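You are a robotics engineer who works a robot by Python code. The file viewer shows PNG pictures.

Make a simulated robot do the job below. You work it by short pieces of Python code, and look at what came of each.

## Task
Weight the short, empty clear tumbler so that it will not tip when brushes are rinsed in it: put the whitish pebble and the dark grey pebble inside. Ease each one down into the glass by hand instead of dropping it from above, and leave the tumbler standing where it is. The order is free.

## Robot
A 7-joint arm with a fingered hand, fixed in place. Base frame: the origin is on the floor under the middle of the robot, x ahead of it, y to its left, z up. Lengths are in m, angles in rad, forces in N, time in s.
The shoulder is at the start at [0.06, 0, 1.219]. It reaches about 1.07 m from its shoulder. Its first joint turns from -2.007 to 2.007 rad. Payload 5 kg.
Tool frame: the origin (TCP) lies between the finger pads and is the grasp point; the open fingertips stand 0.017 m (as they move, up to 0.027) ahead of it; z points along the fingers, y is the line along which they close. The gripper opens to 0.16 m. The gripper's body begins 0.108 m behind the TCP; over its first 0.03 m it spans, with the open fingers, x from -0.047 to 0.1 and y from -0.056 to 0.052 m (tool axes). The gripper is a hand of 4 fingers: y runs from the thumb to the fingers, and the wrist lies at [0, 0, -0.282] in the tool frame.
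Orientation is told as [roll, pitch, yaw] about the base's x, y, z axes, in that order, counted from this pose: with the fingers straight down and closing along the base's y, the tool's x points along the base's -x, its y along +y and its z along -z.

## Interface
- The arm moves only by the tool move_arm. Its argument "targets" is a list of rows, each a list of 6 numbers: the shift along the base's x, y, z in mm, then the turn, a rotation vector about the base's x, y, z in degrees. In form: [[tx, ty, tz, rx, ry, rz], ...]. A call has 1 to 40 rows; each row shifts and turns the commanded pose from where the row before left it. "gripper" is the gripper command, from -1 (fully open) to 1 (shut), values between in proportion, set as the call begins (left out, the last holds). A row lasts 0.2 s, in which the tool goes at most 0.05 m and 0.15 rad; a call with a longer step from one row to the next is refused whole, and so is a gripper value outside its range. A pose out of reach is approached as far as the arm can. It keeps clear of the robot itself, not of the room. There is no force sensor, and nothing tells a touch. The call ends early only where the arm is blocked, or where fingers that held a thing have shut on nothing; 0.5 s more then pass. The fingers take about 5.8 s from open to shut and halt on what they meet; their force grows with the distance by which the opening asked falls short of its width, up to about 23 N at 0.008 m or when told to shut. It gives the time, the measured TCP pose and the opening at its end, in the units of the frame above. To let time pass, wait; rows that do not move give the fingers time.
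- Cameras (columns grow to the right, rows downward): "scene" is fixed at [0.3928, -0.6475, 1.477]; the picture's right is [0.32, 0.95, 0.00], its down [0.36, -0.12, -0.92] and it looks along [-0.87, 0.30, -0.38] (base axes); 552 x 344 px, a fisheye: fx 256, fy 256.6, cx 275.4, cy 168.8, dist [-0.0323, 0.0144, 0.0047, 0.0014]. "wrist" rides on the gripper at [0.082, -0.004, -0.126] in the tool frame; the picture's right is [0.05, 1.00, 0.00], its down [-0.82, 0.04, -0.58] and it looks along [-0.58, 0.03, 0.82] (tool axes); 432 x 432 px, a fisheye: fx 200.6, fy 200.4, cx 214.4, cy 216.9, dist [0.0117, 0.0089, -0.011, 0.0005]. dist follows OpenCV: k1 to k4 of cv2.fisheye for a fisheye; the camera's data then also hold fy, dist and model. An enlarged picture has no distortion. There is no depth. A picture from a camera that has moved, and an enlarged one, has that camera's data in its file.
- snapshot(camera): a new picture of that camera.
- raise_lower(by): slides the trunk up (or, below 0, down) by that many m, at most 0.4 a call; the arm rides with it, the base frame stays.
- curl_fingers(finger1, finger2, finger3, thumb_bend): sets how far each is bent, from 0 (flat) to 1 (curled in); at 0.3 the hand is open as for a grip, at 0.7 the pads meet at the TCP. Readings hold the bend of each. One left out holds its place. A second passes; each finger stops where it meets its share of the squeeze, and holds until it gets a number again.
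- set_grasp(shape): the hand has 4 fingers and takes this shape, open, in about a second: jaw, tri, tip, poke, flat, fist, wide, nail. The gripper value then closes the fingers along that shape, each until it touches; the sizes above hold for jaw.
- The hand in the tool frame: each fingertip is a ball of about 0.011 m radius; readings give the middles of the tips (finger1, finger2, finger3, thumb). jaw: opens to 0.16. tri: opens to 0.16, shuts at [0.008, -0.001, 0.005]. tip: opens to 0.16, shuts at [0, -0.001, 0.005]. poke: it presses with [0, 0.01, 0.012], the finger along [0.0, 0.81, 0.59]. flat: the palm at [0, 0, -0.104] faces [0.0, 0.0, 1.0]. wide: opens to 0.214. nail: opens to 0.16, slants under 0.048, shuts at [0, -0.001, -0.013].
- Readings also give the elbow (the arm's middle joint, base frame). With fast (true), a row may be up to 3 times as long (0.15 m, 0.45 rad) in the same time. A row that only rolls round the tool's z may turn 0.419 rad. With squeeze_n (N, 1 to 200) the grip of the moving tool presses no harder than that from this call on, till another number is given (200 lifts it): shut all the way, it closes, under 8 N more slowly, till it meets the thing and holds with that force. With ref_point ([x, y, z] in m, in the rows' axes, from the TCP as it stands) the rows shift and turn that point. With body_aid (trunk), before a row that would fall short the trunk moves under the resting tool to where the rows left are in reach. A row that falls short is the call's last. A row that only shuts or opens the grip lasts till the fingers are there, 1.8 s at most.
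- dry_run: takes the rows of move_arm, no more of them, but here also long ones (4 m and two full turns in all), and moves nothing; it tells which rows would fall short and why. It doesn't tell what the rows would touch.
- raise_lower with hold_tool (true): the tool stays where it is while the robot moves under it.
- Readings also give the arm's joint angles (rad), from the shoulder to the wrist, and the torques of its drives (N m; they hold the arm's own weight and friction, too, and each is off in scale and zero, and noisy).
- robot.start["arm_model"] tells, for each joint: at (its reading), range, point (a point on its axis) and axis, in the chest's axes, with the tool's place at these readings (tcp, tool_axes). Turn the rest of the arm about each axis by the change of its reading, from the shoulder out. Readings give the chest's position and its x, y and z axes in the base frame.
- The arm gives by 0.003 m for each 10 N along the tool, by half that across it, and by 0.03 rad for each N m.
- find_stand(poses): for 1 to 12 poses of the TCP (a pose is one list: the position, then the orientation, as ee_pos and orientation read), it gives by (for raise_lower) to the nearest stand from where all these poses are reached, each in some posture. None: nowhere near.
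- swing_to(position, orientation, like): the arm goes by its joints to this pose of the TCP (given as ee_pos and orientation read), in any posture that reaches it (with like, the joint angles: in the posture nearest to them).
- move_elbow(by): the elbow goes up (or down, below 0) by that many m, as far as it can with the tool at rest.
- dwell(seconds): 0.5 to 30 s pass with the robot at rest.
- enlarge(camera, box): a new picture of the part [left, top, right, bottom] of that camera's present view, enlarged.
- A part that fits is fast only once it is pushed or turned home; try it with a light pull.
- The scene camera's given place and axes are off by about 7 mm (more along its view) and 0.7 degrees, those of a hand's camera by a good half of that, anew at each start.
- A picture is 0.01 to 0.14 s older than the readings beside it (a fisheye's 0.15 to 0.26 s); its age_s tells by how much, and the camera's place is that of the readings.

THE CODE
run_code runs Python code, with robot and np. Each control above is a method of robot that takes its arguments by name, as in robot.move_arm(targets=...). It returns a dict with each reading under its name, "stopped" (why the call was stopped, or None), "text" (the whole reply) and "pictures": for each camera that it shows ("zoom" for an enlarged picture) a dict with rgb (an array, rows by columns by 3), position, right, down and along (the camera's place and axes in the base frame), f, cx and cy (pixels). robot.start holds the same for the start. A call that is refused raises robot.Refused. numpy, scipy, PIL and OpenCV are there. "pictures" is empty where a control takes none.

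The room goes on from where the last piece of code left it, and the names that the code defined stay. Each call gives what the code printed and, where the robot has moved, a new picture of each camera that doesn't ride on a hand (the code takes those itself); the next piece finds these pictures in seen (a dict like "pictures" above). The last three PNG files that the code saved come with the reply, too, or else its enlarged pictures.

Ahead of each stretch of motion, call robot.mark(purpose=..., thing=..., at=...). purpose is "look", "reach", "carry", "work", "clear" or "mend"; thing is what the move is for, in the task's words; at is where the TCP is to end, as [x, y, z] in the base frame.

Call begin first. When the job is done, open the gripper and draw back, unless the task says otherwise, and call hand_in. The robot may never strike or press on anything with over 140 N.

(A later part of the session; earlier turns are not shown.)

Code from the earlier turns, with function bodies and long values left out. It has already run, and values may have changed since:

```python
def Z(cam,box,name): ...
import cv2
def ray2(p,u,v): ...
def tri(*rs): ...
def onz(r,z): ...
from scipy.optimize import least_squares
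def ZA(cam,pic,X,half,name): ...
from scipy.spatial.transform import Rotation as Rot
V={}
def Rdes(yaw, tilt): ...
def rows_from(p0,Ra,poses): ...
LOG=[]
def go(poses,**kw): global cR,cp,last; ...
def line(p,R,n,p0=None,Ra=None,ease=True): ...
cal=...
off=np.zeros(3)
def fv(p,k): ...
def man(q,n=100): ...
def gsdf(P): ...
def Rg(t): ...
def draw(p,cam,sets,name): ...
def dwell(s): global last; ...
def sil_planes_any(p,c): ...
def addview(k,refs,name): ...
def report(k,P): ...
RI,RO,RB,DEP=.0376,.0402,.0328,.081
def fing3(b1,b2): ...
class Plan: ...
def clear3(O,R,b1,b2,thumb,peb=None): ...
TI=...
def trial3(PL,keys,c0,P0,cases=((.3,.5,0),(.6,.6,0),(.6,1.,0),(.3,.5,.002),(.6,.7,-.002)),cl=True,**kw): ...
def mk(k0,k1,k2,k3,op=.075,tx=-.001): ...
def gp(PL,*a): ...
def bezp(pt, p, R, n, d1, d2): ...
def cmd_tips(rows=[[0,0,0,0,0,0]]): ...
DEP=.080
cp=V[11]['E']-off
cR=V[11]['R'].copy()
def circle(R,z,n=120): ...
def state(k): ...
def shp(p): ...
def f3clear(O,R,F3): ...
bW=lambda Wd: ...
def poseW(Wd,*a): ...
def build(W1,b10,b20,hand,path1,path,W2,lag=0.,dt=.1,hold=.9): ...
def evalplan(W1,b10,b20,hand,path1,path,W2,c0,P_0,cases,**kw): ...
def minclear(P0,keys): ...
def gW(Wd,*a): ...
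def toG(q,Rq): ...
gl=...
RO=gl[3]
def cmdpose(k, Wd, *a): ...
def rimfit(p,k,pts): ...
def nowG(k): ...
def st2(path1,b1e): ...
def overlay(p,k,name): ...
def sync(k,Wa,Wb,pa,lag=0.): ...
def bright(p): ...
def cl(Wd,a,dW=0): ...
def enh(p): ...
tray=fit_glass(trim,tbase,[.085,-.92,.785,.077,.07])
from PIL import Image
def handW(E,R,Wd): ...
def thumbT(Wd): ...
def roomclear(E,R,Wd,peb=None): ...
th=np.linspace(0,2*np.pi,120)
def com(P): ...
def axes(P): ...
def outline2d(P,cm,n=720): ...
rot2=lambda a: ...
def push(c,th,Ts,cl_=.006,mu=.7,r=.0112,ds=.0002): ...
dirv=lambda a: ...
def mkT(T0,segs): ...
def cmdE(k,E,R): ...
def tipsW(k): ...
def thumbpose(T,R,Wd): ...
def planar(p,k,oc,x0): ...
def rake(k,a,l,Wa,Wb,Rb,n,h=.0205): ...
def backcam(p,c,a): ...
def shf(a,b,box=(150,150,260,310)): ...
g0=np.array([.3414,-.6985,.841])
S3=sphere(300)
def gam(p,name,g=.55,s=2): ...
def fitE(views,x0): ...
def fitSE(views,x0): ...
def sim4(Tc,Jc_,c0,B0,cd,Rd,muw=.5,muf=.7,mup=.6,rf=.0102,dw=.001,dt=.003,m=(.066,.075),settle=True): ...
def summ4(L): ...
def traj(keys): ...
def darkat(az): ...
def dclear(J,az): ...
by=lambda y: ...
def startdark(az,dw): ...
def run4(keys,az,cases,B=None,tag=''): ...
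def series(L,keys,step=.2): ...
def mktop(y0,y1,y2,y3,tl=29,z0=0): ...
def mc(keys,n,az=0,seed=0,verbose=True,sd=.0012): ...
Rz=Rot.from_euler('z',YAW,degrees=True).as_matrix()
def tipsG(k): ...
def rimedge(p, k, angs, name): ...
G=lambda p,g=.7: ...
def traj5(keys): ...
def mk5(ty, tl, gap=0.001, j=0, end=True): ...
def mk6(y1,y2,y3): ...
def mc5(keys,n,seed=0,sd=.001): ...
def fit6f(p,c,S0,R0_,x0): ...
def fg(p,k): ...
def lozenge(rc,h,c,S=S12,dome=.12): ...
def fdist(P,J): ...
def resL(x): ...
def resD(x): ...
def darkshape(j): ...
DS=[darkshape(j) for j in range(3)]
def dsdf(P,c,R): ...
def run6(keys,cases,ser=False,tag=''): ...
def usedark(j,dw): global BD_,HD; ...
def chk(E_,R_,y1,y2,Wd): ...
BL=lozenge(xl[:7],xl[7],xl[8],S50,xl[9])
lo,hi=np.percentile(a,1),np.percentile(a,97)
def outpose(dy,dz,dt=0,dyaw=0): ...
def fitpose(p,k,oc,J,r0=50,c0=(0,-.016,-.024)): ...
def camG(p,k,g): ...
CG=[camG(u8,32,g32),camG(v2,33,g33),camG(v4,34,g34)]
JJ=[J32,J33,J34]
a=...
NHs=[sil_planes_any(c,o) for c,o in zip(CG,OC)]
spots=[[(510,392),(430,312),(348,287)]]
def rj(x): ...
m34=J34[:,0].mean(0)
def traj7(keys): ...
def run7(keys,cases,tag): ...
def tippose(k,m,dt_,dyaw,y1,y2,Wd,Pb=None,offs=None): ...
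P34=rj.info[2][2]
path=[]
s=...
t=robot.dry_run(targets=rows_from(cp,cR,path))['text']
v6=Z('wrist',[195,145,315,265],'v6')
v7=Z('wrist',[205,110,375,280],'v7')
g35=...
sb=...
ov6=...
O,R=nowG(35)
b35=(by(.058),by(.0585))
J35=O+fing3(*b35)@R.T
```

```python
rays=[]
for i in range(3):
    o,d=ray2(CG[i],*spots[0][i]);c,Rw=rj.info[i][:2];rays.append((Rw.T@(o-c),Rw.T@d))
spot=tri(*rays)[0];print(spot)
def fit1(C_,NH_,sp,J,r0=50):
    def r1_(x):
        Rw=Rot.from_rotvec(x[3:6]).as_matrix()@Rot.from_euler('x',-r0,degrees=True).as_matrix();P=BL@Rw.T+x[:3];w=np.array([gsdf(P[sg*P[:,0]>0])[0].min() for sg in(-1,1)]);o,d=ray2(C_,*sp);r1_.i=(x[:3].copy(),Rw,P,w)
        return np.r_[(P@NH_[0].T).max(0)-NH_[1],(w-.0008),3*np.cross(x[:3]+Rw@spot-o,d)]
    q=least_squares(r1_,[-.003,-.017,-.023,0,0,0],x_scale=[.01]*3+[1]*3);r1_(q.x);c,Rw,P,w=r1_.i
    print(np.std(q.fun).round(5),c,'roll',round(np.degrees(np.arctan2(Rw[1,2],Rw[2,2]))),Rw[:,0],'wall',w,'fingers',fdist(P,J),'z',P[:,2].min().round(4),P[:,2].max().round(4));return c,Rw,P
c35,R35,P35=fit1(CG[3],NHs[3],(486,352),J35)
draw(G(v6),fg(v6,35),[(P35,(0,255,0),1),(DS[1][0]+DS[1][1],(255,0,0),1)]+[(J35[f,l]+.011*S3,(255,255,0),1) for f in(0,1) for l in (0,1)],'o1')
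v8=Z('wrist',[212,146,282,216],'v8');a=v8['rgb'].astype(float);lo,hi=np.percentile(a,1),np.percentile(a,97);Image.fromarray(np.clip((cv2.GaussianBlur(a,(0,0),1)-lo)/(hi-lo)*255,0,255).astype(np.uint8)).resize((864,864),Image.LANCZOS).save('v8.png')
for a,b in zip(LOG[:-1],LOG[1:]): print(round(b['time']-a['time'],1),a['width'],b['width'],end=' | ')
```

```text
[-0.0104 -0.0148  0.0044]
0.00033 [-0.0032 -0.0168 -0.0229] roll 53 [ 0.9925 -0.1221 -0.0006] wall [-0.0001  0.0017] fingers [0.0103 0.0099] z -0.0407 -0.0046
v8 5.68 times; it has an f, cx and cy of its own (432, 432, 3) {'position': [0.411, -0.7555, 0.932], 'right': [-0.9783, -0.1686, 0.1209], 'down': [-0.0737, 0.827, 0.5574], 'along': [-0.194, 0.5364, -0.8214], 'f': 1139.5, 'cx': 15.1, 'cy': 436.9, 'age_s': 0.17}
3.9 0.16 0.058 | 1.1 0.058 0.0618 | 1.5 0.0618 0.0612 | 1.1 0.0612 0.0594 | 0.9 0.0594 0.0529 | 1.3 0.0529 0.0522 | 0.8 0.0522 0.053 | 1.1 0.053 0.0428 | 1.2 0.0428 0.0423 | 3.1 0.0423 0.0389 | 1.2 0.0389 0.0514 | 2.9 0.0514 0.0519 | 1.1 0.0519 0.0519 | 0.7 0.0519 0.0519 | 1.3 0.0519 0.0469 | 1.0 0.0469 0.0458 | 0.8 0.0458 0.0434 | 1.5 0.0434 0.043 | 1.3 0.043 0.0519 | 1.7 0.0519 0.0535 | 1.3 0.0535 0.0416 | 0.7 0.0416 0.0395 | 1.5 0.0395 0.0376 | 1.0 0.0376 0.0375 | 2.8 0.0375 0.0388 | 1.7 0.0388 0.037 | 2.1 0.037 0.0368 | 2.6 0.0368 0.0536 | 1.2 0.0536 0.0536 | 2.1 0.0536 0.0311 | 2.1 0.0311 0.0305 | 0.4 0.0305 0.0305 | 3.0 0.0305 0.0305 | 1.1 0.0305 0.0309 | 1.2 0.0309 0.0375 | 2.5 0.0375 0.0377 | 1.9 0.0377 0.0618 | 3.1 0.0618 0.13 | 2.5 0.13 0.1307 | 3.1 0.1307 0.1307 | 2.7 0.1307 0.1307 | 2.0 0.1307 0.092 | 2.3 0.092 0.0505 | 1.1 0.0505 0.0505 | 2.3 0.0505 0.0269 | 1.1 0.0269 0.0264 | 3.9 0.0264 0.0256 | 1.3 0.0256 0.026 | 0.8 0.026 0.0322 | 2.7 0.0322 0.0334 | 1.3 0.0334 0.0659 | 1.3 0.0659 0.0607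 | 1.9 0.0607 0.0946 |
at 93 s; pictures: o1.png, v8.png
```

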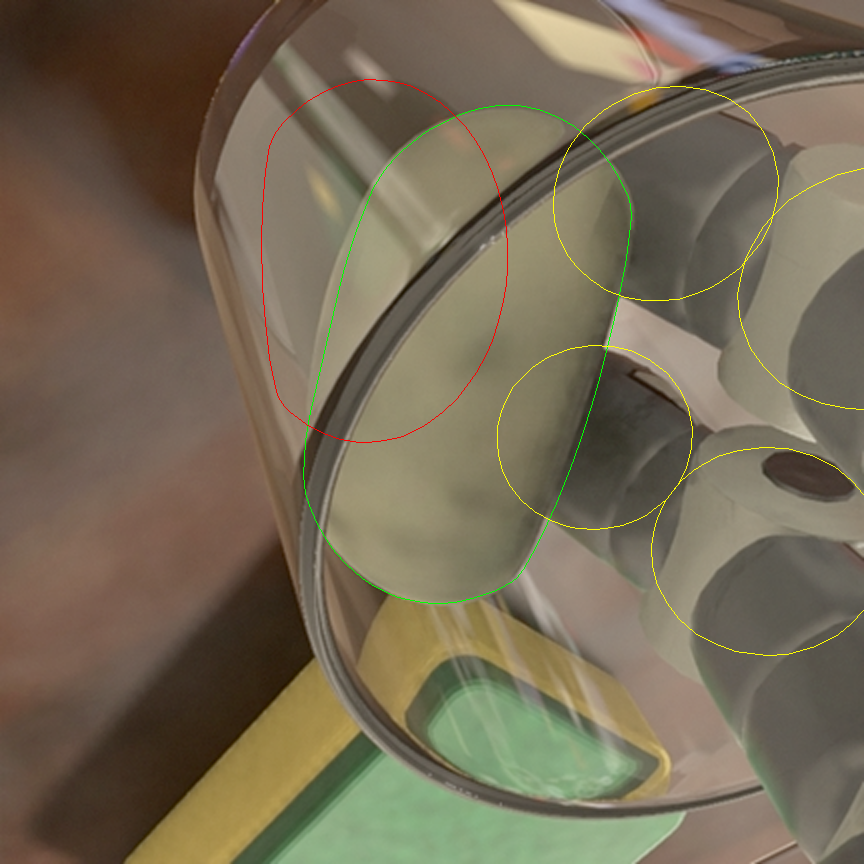

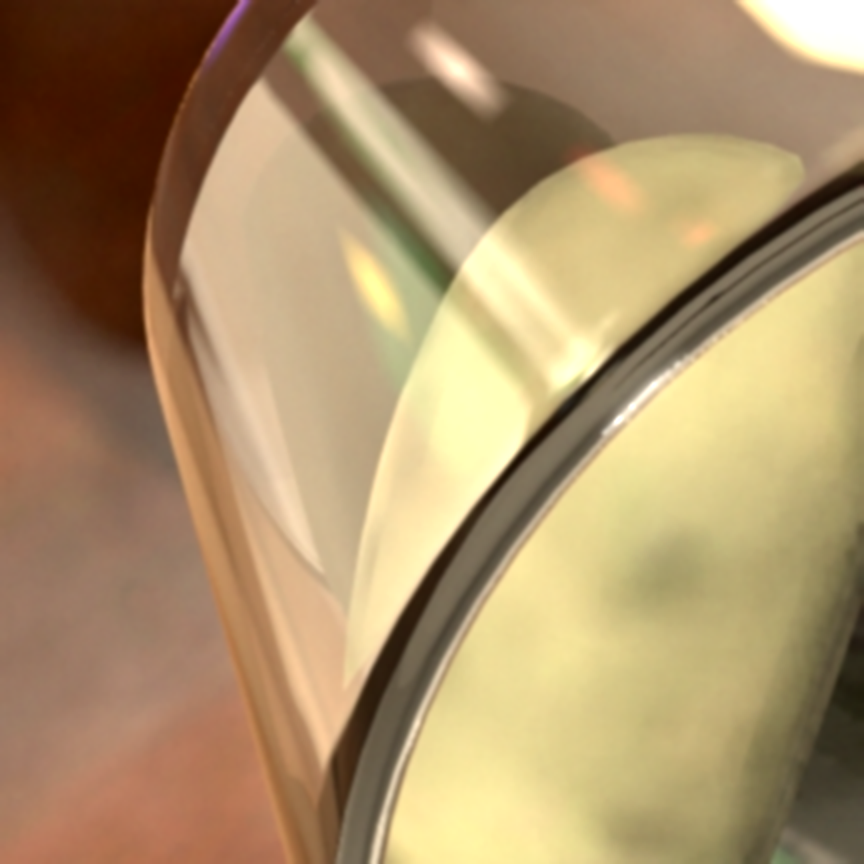

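```python
m35=J35[:,0].mean(0)
path=[tippose(35,m35+np.array([.0008,.0048,0])*s_,-3*s_,0,.058,.0585,.094,P35) for s_ in (.3,.72,1)]
for a in ((.005,.008),(.0055,.016),(.006,.028),(.006,.045)): tippose(35,m35+[.0008,*a],-3,0,.058,.0585,.094,P35)
t=robot.dry_run(targets=rows_from(cp,cR,path))['text'];assert t.startswith('every'),t
go(path)
w36=addview(36,[20,34,35],'w36');V[36]['cR']=cR.copy()
x1=Z('wrist',[190,140,310,260],'x1');gam(x1,'x1',.65)
draw(G(x1),fg(x1,36),[(P35,(0,255,0),1),(DS[1][0]+DS[1][1],(255,0,0),1),((circle(RO,gl[2])-gl[:3])@Rz,(0,255,255),0)],'o1');print(tipsG(36))
O,R=nowG(36);J36=O+fing3(*b35)@R.T;print(fdist(P35,J36),clear3(O,R,*b35,TI(.46)))
```

```text
[ -0.6   7.5 -34.6] 0.094 [ 3.2  4.1 60.9 27.8 21.4 75.5] [0.0115 0.0113]
[ -0.3   9.6 -34.6] 0.094 [ 2.2  2.9 58.7 25.  22.5 76.7] [0.0133 0.0131]
[ -0.1  10.9 -34.6] 0.094 [ 1.5  2.  57.2 23.1 23.2 77.6] [0.0145 0.0144]
[ -0.1  11.1 -26.6] 0.094 [ 1.8  2.3 56.5 31.1 28.5 85.6] [0.013  0.0129]
[ -0.1  11.6 -18.6] 0.094 [ 2.7  3.2 55.6 39.1 33.6 93.6] [0.0151 0.015 ]
[-0.1 12.1 -6.6] 0.094 [  4.9   6.1  54.4  51.1  40.9 105.6] [0.0214 0.0214]
[-0.1 12.1 10.4] 0.094 [  9.8  11.1  53.4  68.1  51.3 122.6] [0.0319 0.0318]
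{'stopped': None, 'time': 94.1, 'ee_pos': [0.3786, -0.6804, 0.8019], 'orientation': [0.169, 0.029, 1.695], 'width': 0.0931, 'bend': [0.47, 0.47, 0.01, 0.47], 'fingertips': [[0.0306, 0.0574, 0.0063], [-0.0005, 0.0567, 0.006], [-0.0297, 0.1252, -0.0153], [0.0, -0.0602, 0.0038]], 'joint angles': [1.054, 1.475, -0.059, 0.55, -0.504, 1.368, 1.621], 'joint torques': [0.88, -36.44, -0.72, -11.38, -0.44, -0.23, -0.16]}
cam-derived tcp [ 0.3794 -0.6798  0.8014] cmd [ 0.3764 -0.6808  0.8031] rot err deg [ 0.1745  0.0471 -0.1859]
cal [-0.005   0.0028  0.0018 -0.001  -0.0026 -0.0031  0.7495] matches [62, 192, 193] E [ 0.3792 -0.6803  0.8024] E-cmd [ 0.0028  0.0005 -0.0007]
x1 3.20 times; it has an f, cx and cy of its own (432, 432, 3) {'position': [0.4136, -0.7548, 0.9268], 'right': [-0.9713, -0.1679, 0.1685], 'down': [-0.0475, 0.8311, 0.5541], 'along': [-0.2331, 0.5302, -0.8152], 'f': 641.6, 'cx': 82.8, 'cy': 280.3, 'age_s': 0.17}
[[-0.0163  0.0105 -0.0344]
 [ 0.0145  0.006  -0.035 ]
 [ 0.052   0.0659 -0.0032]
 [-0.0004 -0.1086 -0.0526]]
[0.0134 0.0129] [ 2.1556  3.4884 59.1552 23.4937 22.0265 77.4362]
at 94 s; pictures: scene, w36.png, x1.png, o1.png
```

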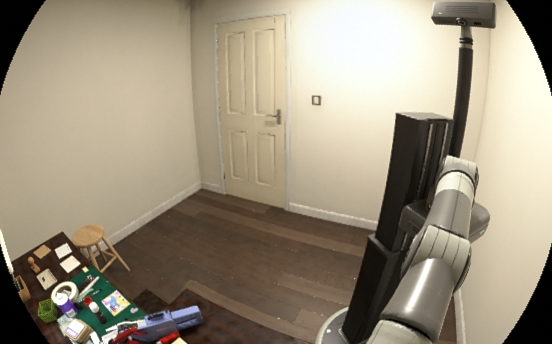

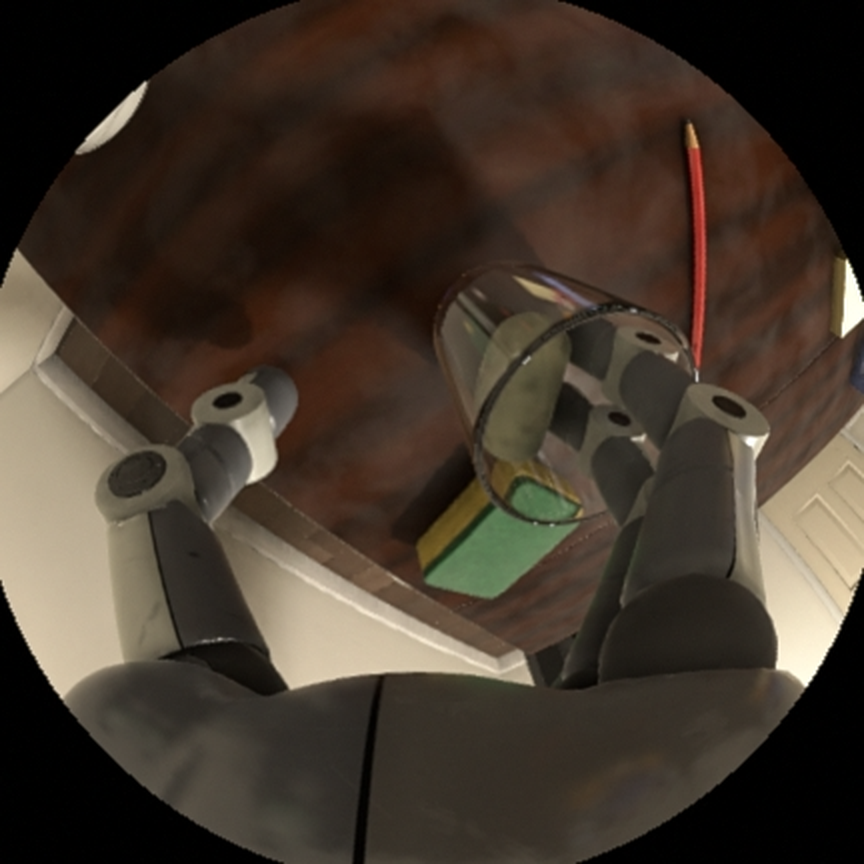

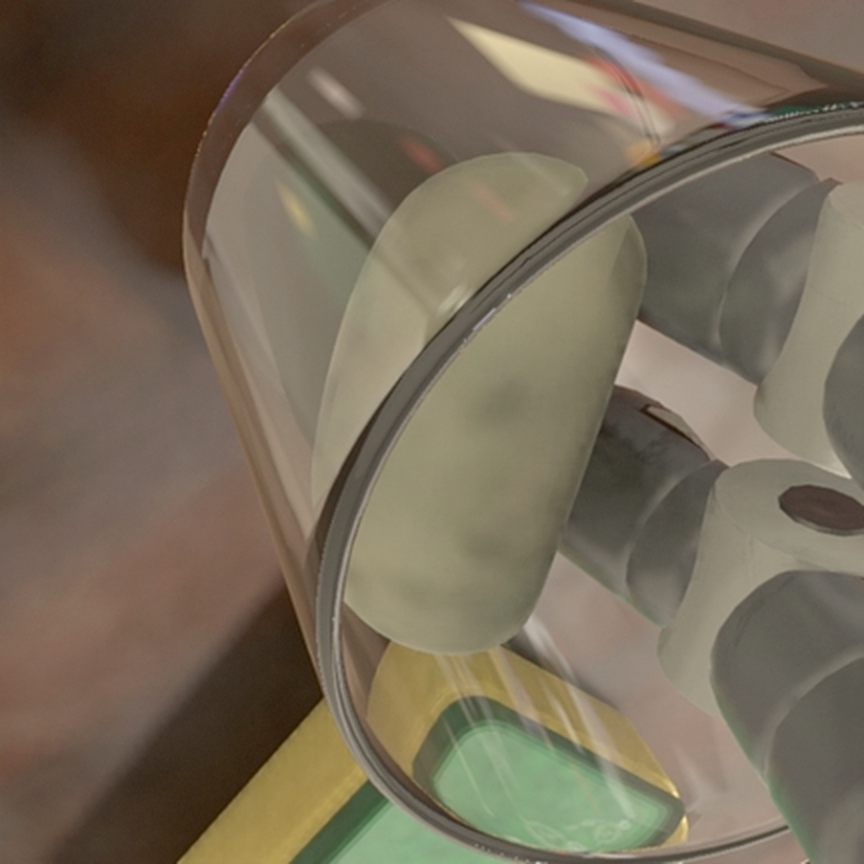

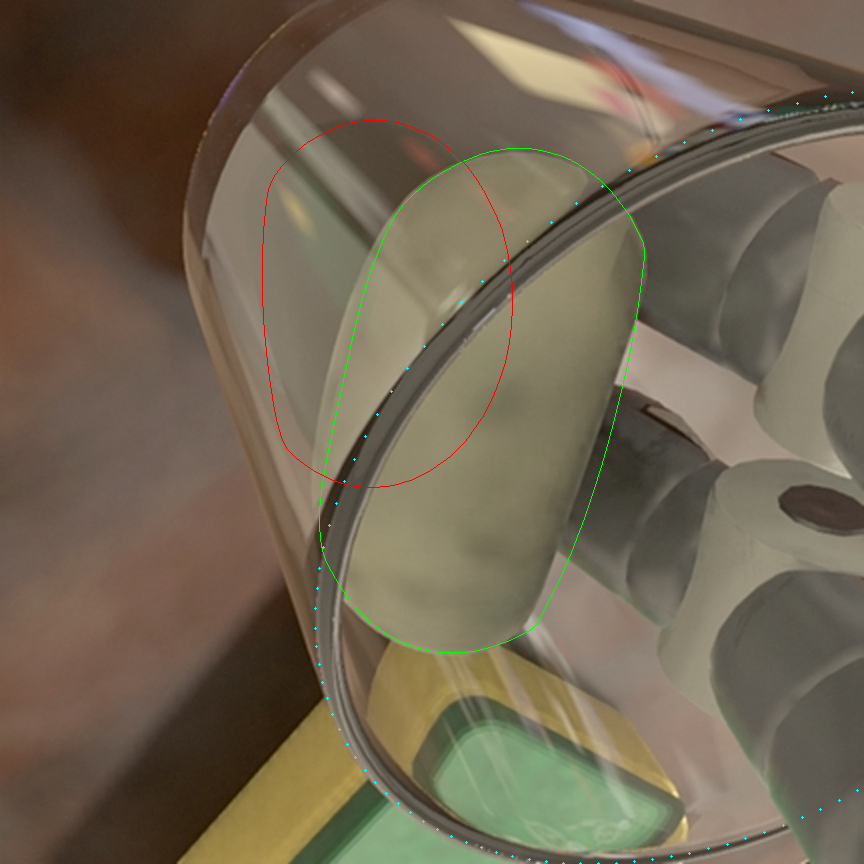

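```python
m36=J36[:,0].mean(0)
path=[tippose(36,m36+[.0004,dy,dz],dt_,dyaw,.058,.0585,.094,P35) for dy,dz,dt_,dyaw in ((.0012,.0015,-.3,.8),(.002,.005,-.5,1.2),(.0024,.011,-.5,1.2),(.003,.019,-.3,1.2),(.0036,.029,.3,1.2),(.004,.041,1.5,1.2),(.004,.054,3,1.2),(.004,.066,4.5,1.2))]
t=robot.dry_run(targets=rows_from(cp,cR,path))['text'];assert t.startswith('every'),t
fin=np.array([.372,-.655,.945]);Rf=Rdes(97,0)
path2=line(fin,Rf,6,p0=path[-1][0],Ra=path[-1][1])
t=robot.dry_run(targets=rows_from(cp,cR,path+path2))['text'];assert t.startswith('every'),t
print([roomclear(p+off,R,Wd)['glass'] for p,R in [path[-1]]+path2 for Wd in (.094,.16)])
robot.mark(purpose='clear',thing='tumbler',at=fin.tolist())
r=go(path);assert r['stopped'] is None
go(path2,gripper=-.7)
w37=addview(37,[13,21,36],'w37');V[37]['cR']=cR.copy()
x2=ZA('wrist',w37,[*gl[:2],.805],58,'x2');gam(x2,'x2',.7)
```

```text
[ -0.3  10.7 -33.3] 0.094 [ 1.7  2.4 57.3 24.4 23.9 79.2] [0.0138 0.0138]
[ -0.3  11.5 -29.8] 0.094 [ 1.3  2.  56.3 27.4 26.6 82.9] [0.0136 0.0138]
[ -0.3  11.9 -23.8] 0.094 [ 1.4  2.1 55.5 33.4 30.8 88.9] [0.0136 0.014 ]
[ -0.3  12.5 -15.8] 0.094 [ 2.6  3.5 54.5 41.9 35.8 96.7] [0.0168 0.0172]
[-0.3 13.1 -5.8] 0.094 [  4.3   5.7  53.5  53.2  42.  106.1] [0.0224 0.0228]
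[-0.3 13.5  6.2] 0.094 [  6.9   8.7  52.5  67.9  49.1 117. ] [0.0299 0.0303]
[-0.3 13.5 19.2] 0.094 [ 14.9  16.   53.   84.2  57.  128.5] [0.0388 0.039 ]
[-0.3 13.5 31.2] 0.094 [ 24.9  25.5  56.8  99.6  65.1 138.9] [0.048  0.0478]
[19.6, 23.7, 27.5, 31.2, 39.1, 42.1, 52.5, 54.6, 66.0, 67.2, 77.6, 78.1, 85.5, 85.6]
{'stopped': None, 'time': 96.1, 'ee_pos': [0.3733, -0.678, 0.8737], 'orientation': [0.097, 0.021, 1.714], 'width': 0.0939, 'bend': [0.46, 0.47, 0.01, 0.47], 'fingertips': [[0.0302, 0.0579, 0.0069], [0.0006, 0.0567, 0.0059], [-0.0297, 0.1252, -0.0153], [0.0, -0.0602, 0.0038]], 'joint angles': [1.112, 1.267, 0.026, 0.773, -0.506, 1.316, 1.588], 'joint torques': [0.34, -35.26, -0.07, -11.57, -0.31, 0.06, -0.2]}
{'stopped': None, 'time': 97.7, 'ee_pos': [0.3736, -0.653, 0.9456], 'orientation': [0.003, -0.002, 1.688], 'width': 0.1356, 'bend': [0.36, 0.36, 0.01, 0.36], 'fingertips': [[0.0298, 0.0777, 0.0069], [0.0, 0.0778, 0.0067], [-0.0297, 0.1252, -0.0153], [0.0006, -0.0807, 0.0043]], 'joint angles': [1.154, 1.068, 0.065, 0.977, -0.428, 1.297, 1.569], 'joint torques': [0.17, -34.8, 0.51, -11.16, -0.15, 0.16, -0.19]}
cam-derived tcp [ 0.3742 -0.6526  0.9445] cmd [ 0.372 -0.655  0.945] rot err deg [ 0.0474  0.241  -0.1866]
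cal [-0.005   0.0028  0.0018 -0.001  -0.0026 -0.0032  0.7495] matches [135, 220, 164] E [ 0.3739 -0.6535  0.9443] E-cmd [ 0.0019  0.0015 -0.0007]
x2 2.56 times; it has an f, cx and cy of its own (432, 432, 3) {'position': [0.388, -0.7337, 1.07], 'right': [-0.9856, -0.1687, 0.0033], 'down': [-0.1357, 0.804, 0.5789], 'along': [-0.1003, 0.5701, -0.8154], 'f': 513.6, 'cx': 82.1, 'cy': 517.1, 'age_s': 0.17}
at 98 s; pictures: scene, w37.png, x2.png
```

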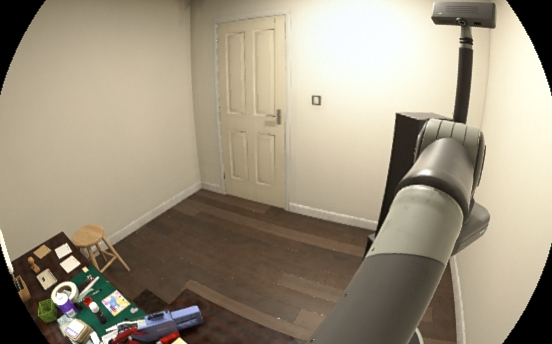

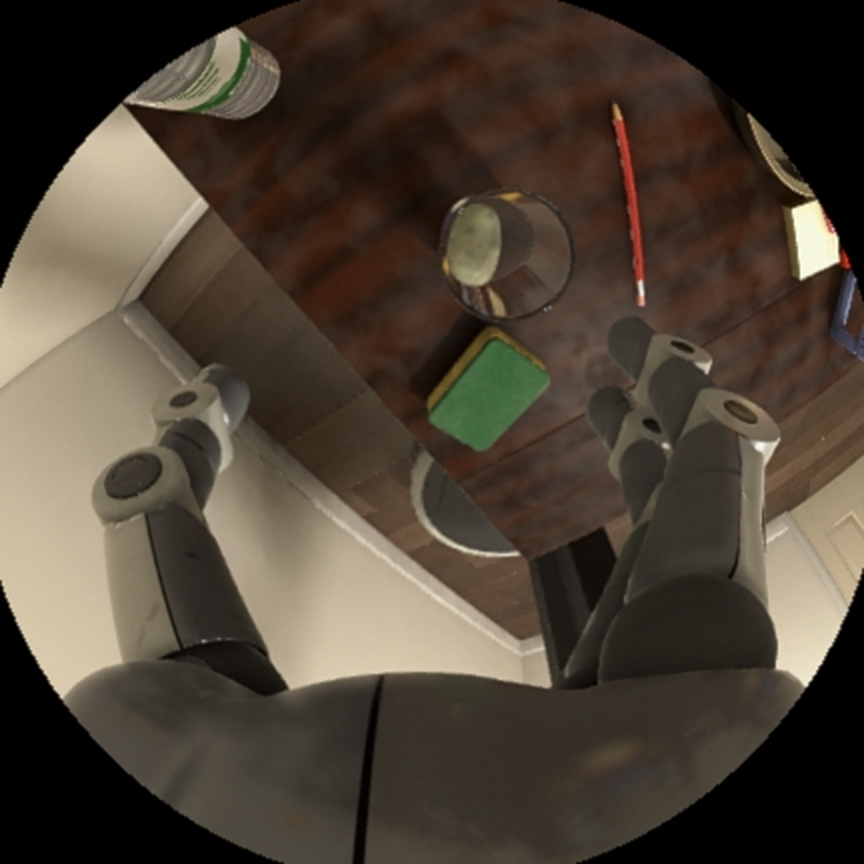

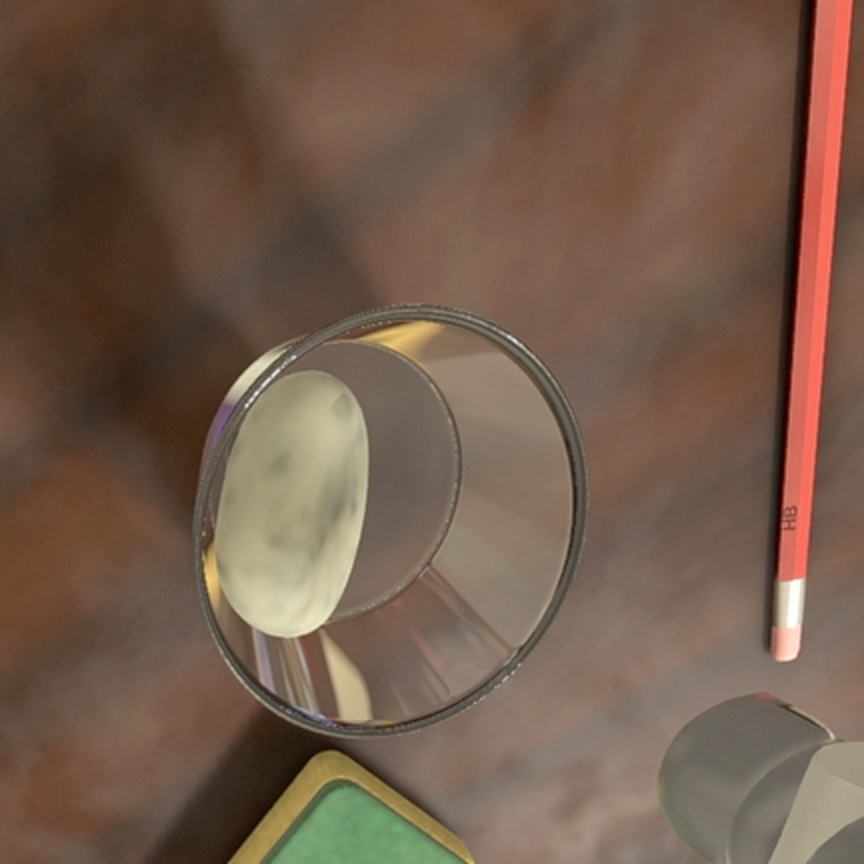

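```python
g37=rimfit(x2,37,[(193,535),(205,460),(245,390),(310,335),(410,304),(500,328),(565,400),(588,490),(575,580),(525,665),(450,720),(370,739),(285,715),(220,645)])
gl[:2]=g37;print('from start',np.linalg.norm(g37-g0[:2]))
dwell(4)
x3=ZA('wrist',w37,[.332,-.6993,.805],58,'x3')
print(shf(x2,x3,(110,185,185,320)))
ox3=man([(312,370),(340,378),(360,405),(369,450),(366,505),(356,560),(340,605),(315,632),(280,637),(245,620),(223,588),(215,540),(220,485),(233,435),(258,397),(285,377)])
c37,R37,P37=fit1(fg(x3,37),sil_planes_any(fg(x3,37),ox3),(279,461),J36)
draw(G(x3),fg(x3,37),[(P35,(0,255,0),1),(DS[1][0]+DS[1][1],(255,0,0),1),((circle(RO,gl[2])-gl[:3])@Rz,(0,255,255),0),((circle(RB,gl[2]-DEP)-gl[:3])@Rz,(255,255,0),0)],'o1')
wz=robot.snapshot(camera='wrist')['pictures']['wrist']
draw(wz,fv(wz,37),[(np.array([[.187,-.68,.753],[.258,-.838,.753],[.26,-.60,.785],[.306,-.625,.785],[.35,-.54,.785],[.055,-.83,.761],[.005,-.77,.761]])[i]+.003*S3,(0,255,255),1) for i in range(7)]+[(np.c_[tray[0]+tray[3]*np.cos(th),tray[1]+tray[3]*np.sin(th),0*th+tray[2]],(0,255,255),0)],'o2')
```

```text
rim centre [ 0.3315 -0.6987] shift in glass frame [0.0007 0.0003] res [-0.3  0.5  0.4 -0.1 -0.2 -0.5 -0.8 -0.6 -0.   0.3  0.1  0.  -0.7 -1.2]
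from start 0.009868168452819084
{'stopped': None, 'time': 101.7, 'ee_pos': [0.3733, -0.6532, 0.9454], 'orientation': [0.003, -0.003, 1.69], 'width': 0.1356, 'bend': [0.36, 0.36, 0.01, 0.36], 'fingertips': [[0.0298, 0.0777, 0.0069], [0.0, 0.0778, 0.0067], [-0.0297, 0.1252, -0.0153], [0.0006, -0.0807, 0.0043]], 'joint angles': [1.154, 1.07, 0.065, 0.976, -0.428, 1.299, 1.569], 'joint torques': [0.0, -33.97, 0.73, -12.2, -0.04, -0.03, -0.15]}
x3 2.56 times; it has an f, cx and cy of its own (432, 432, 3) {'position': [0.3878, -0.734, 1.0698], 'right': [-0.9855, -0.1692, 0.0033], 'down': [-0.136, 0.8035, 0.5796], 'along': [-0.1007, 0.5708, -0.8149], 'f': 513.6, 'cx': 82.1, 'cy': 517.1, 'age_s': 0.171}
(2, -1, 0.993)
0.00039 [-0.0028 -0.0163 -0.0261] roll 49 [ 0.9823 -0.1679  0.0831] wall [0.0007 0.0015] fingers [0.0115 0.0117] z -0.0438 -0.0077
at 102 s; pictures: scene, x3.png, o1.png, o2.png
```

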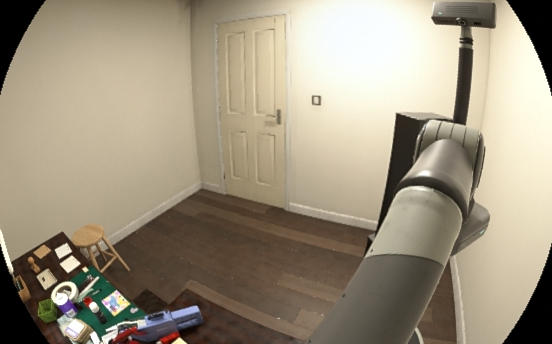

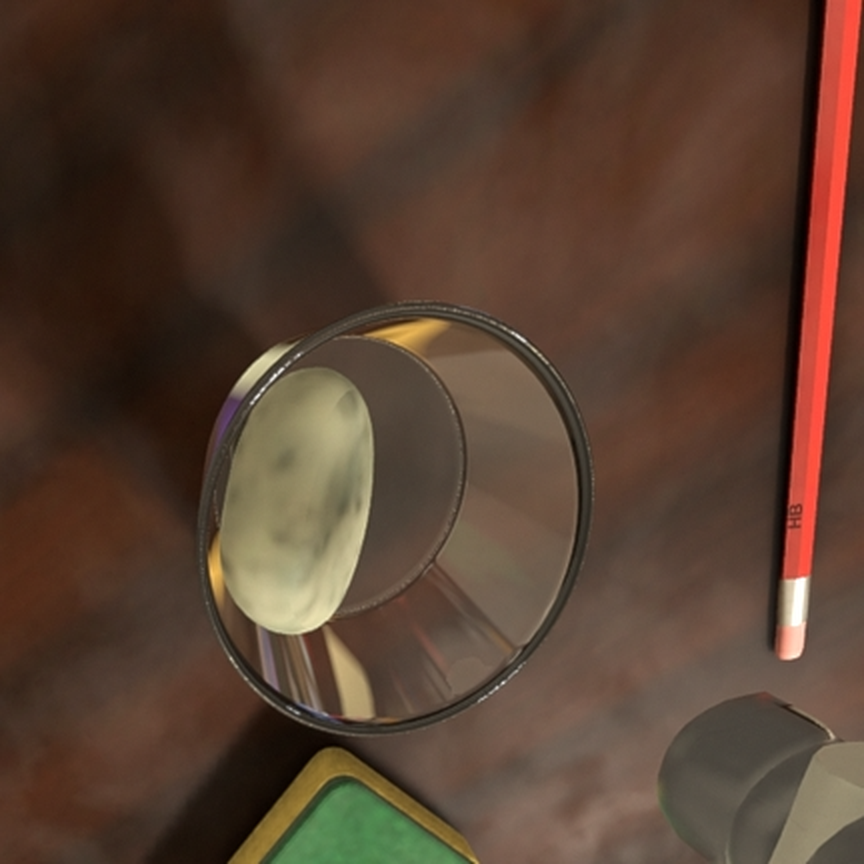

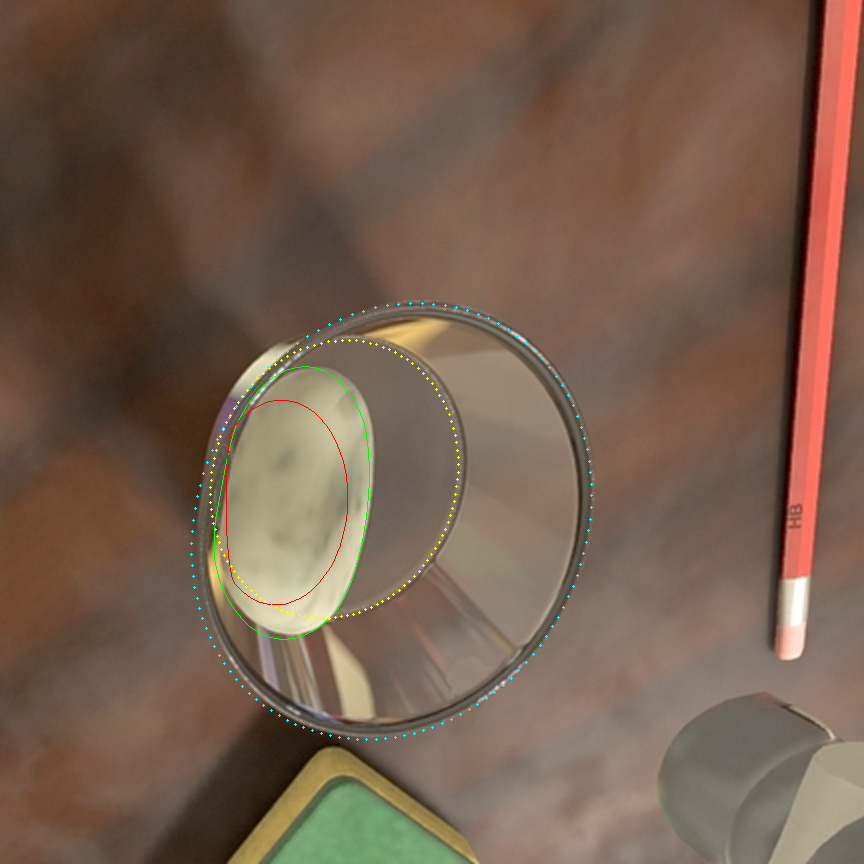

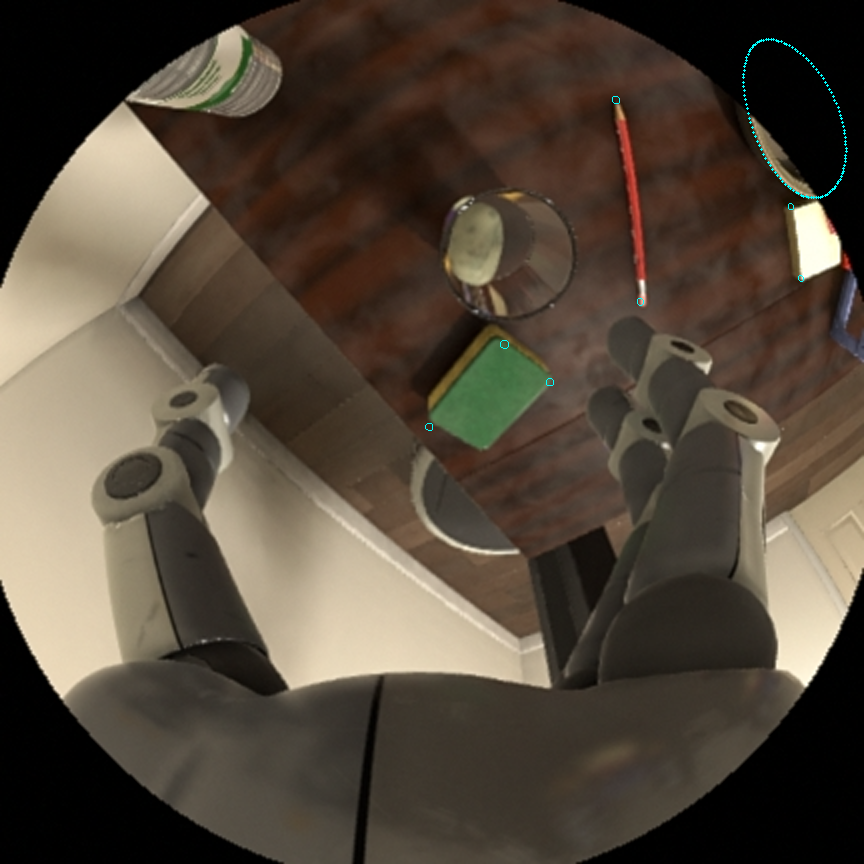

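Request:
hand_in()

```text
Handed in.
```

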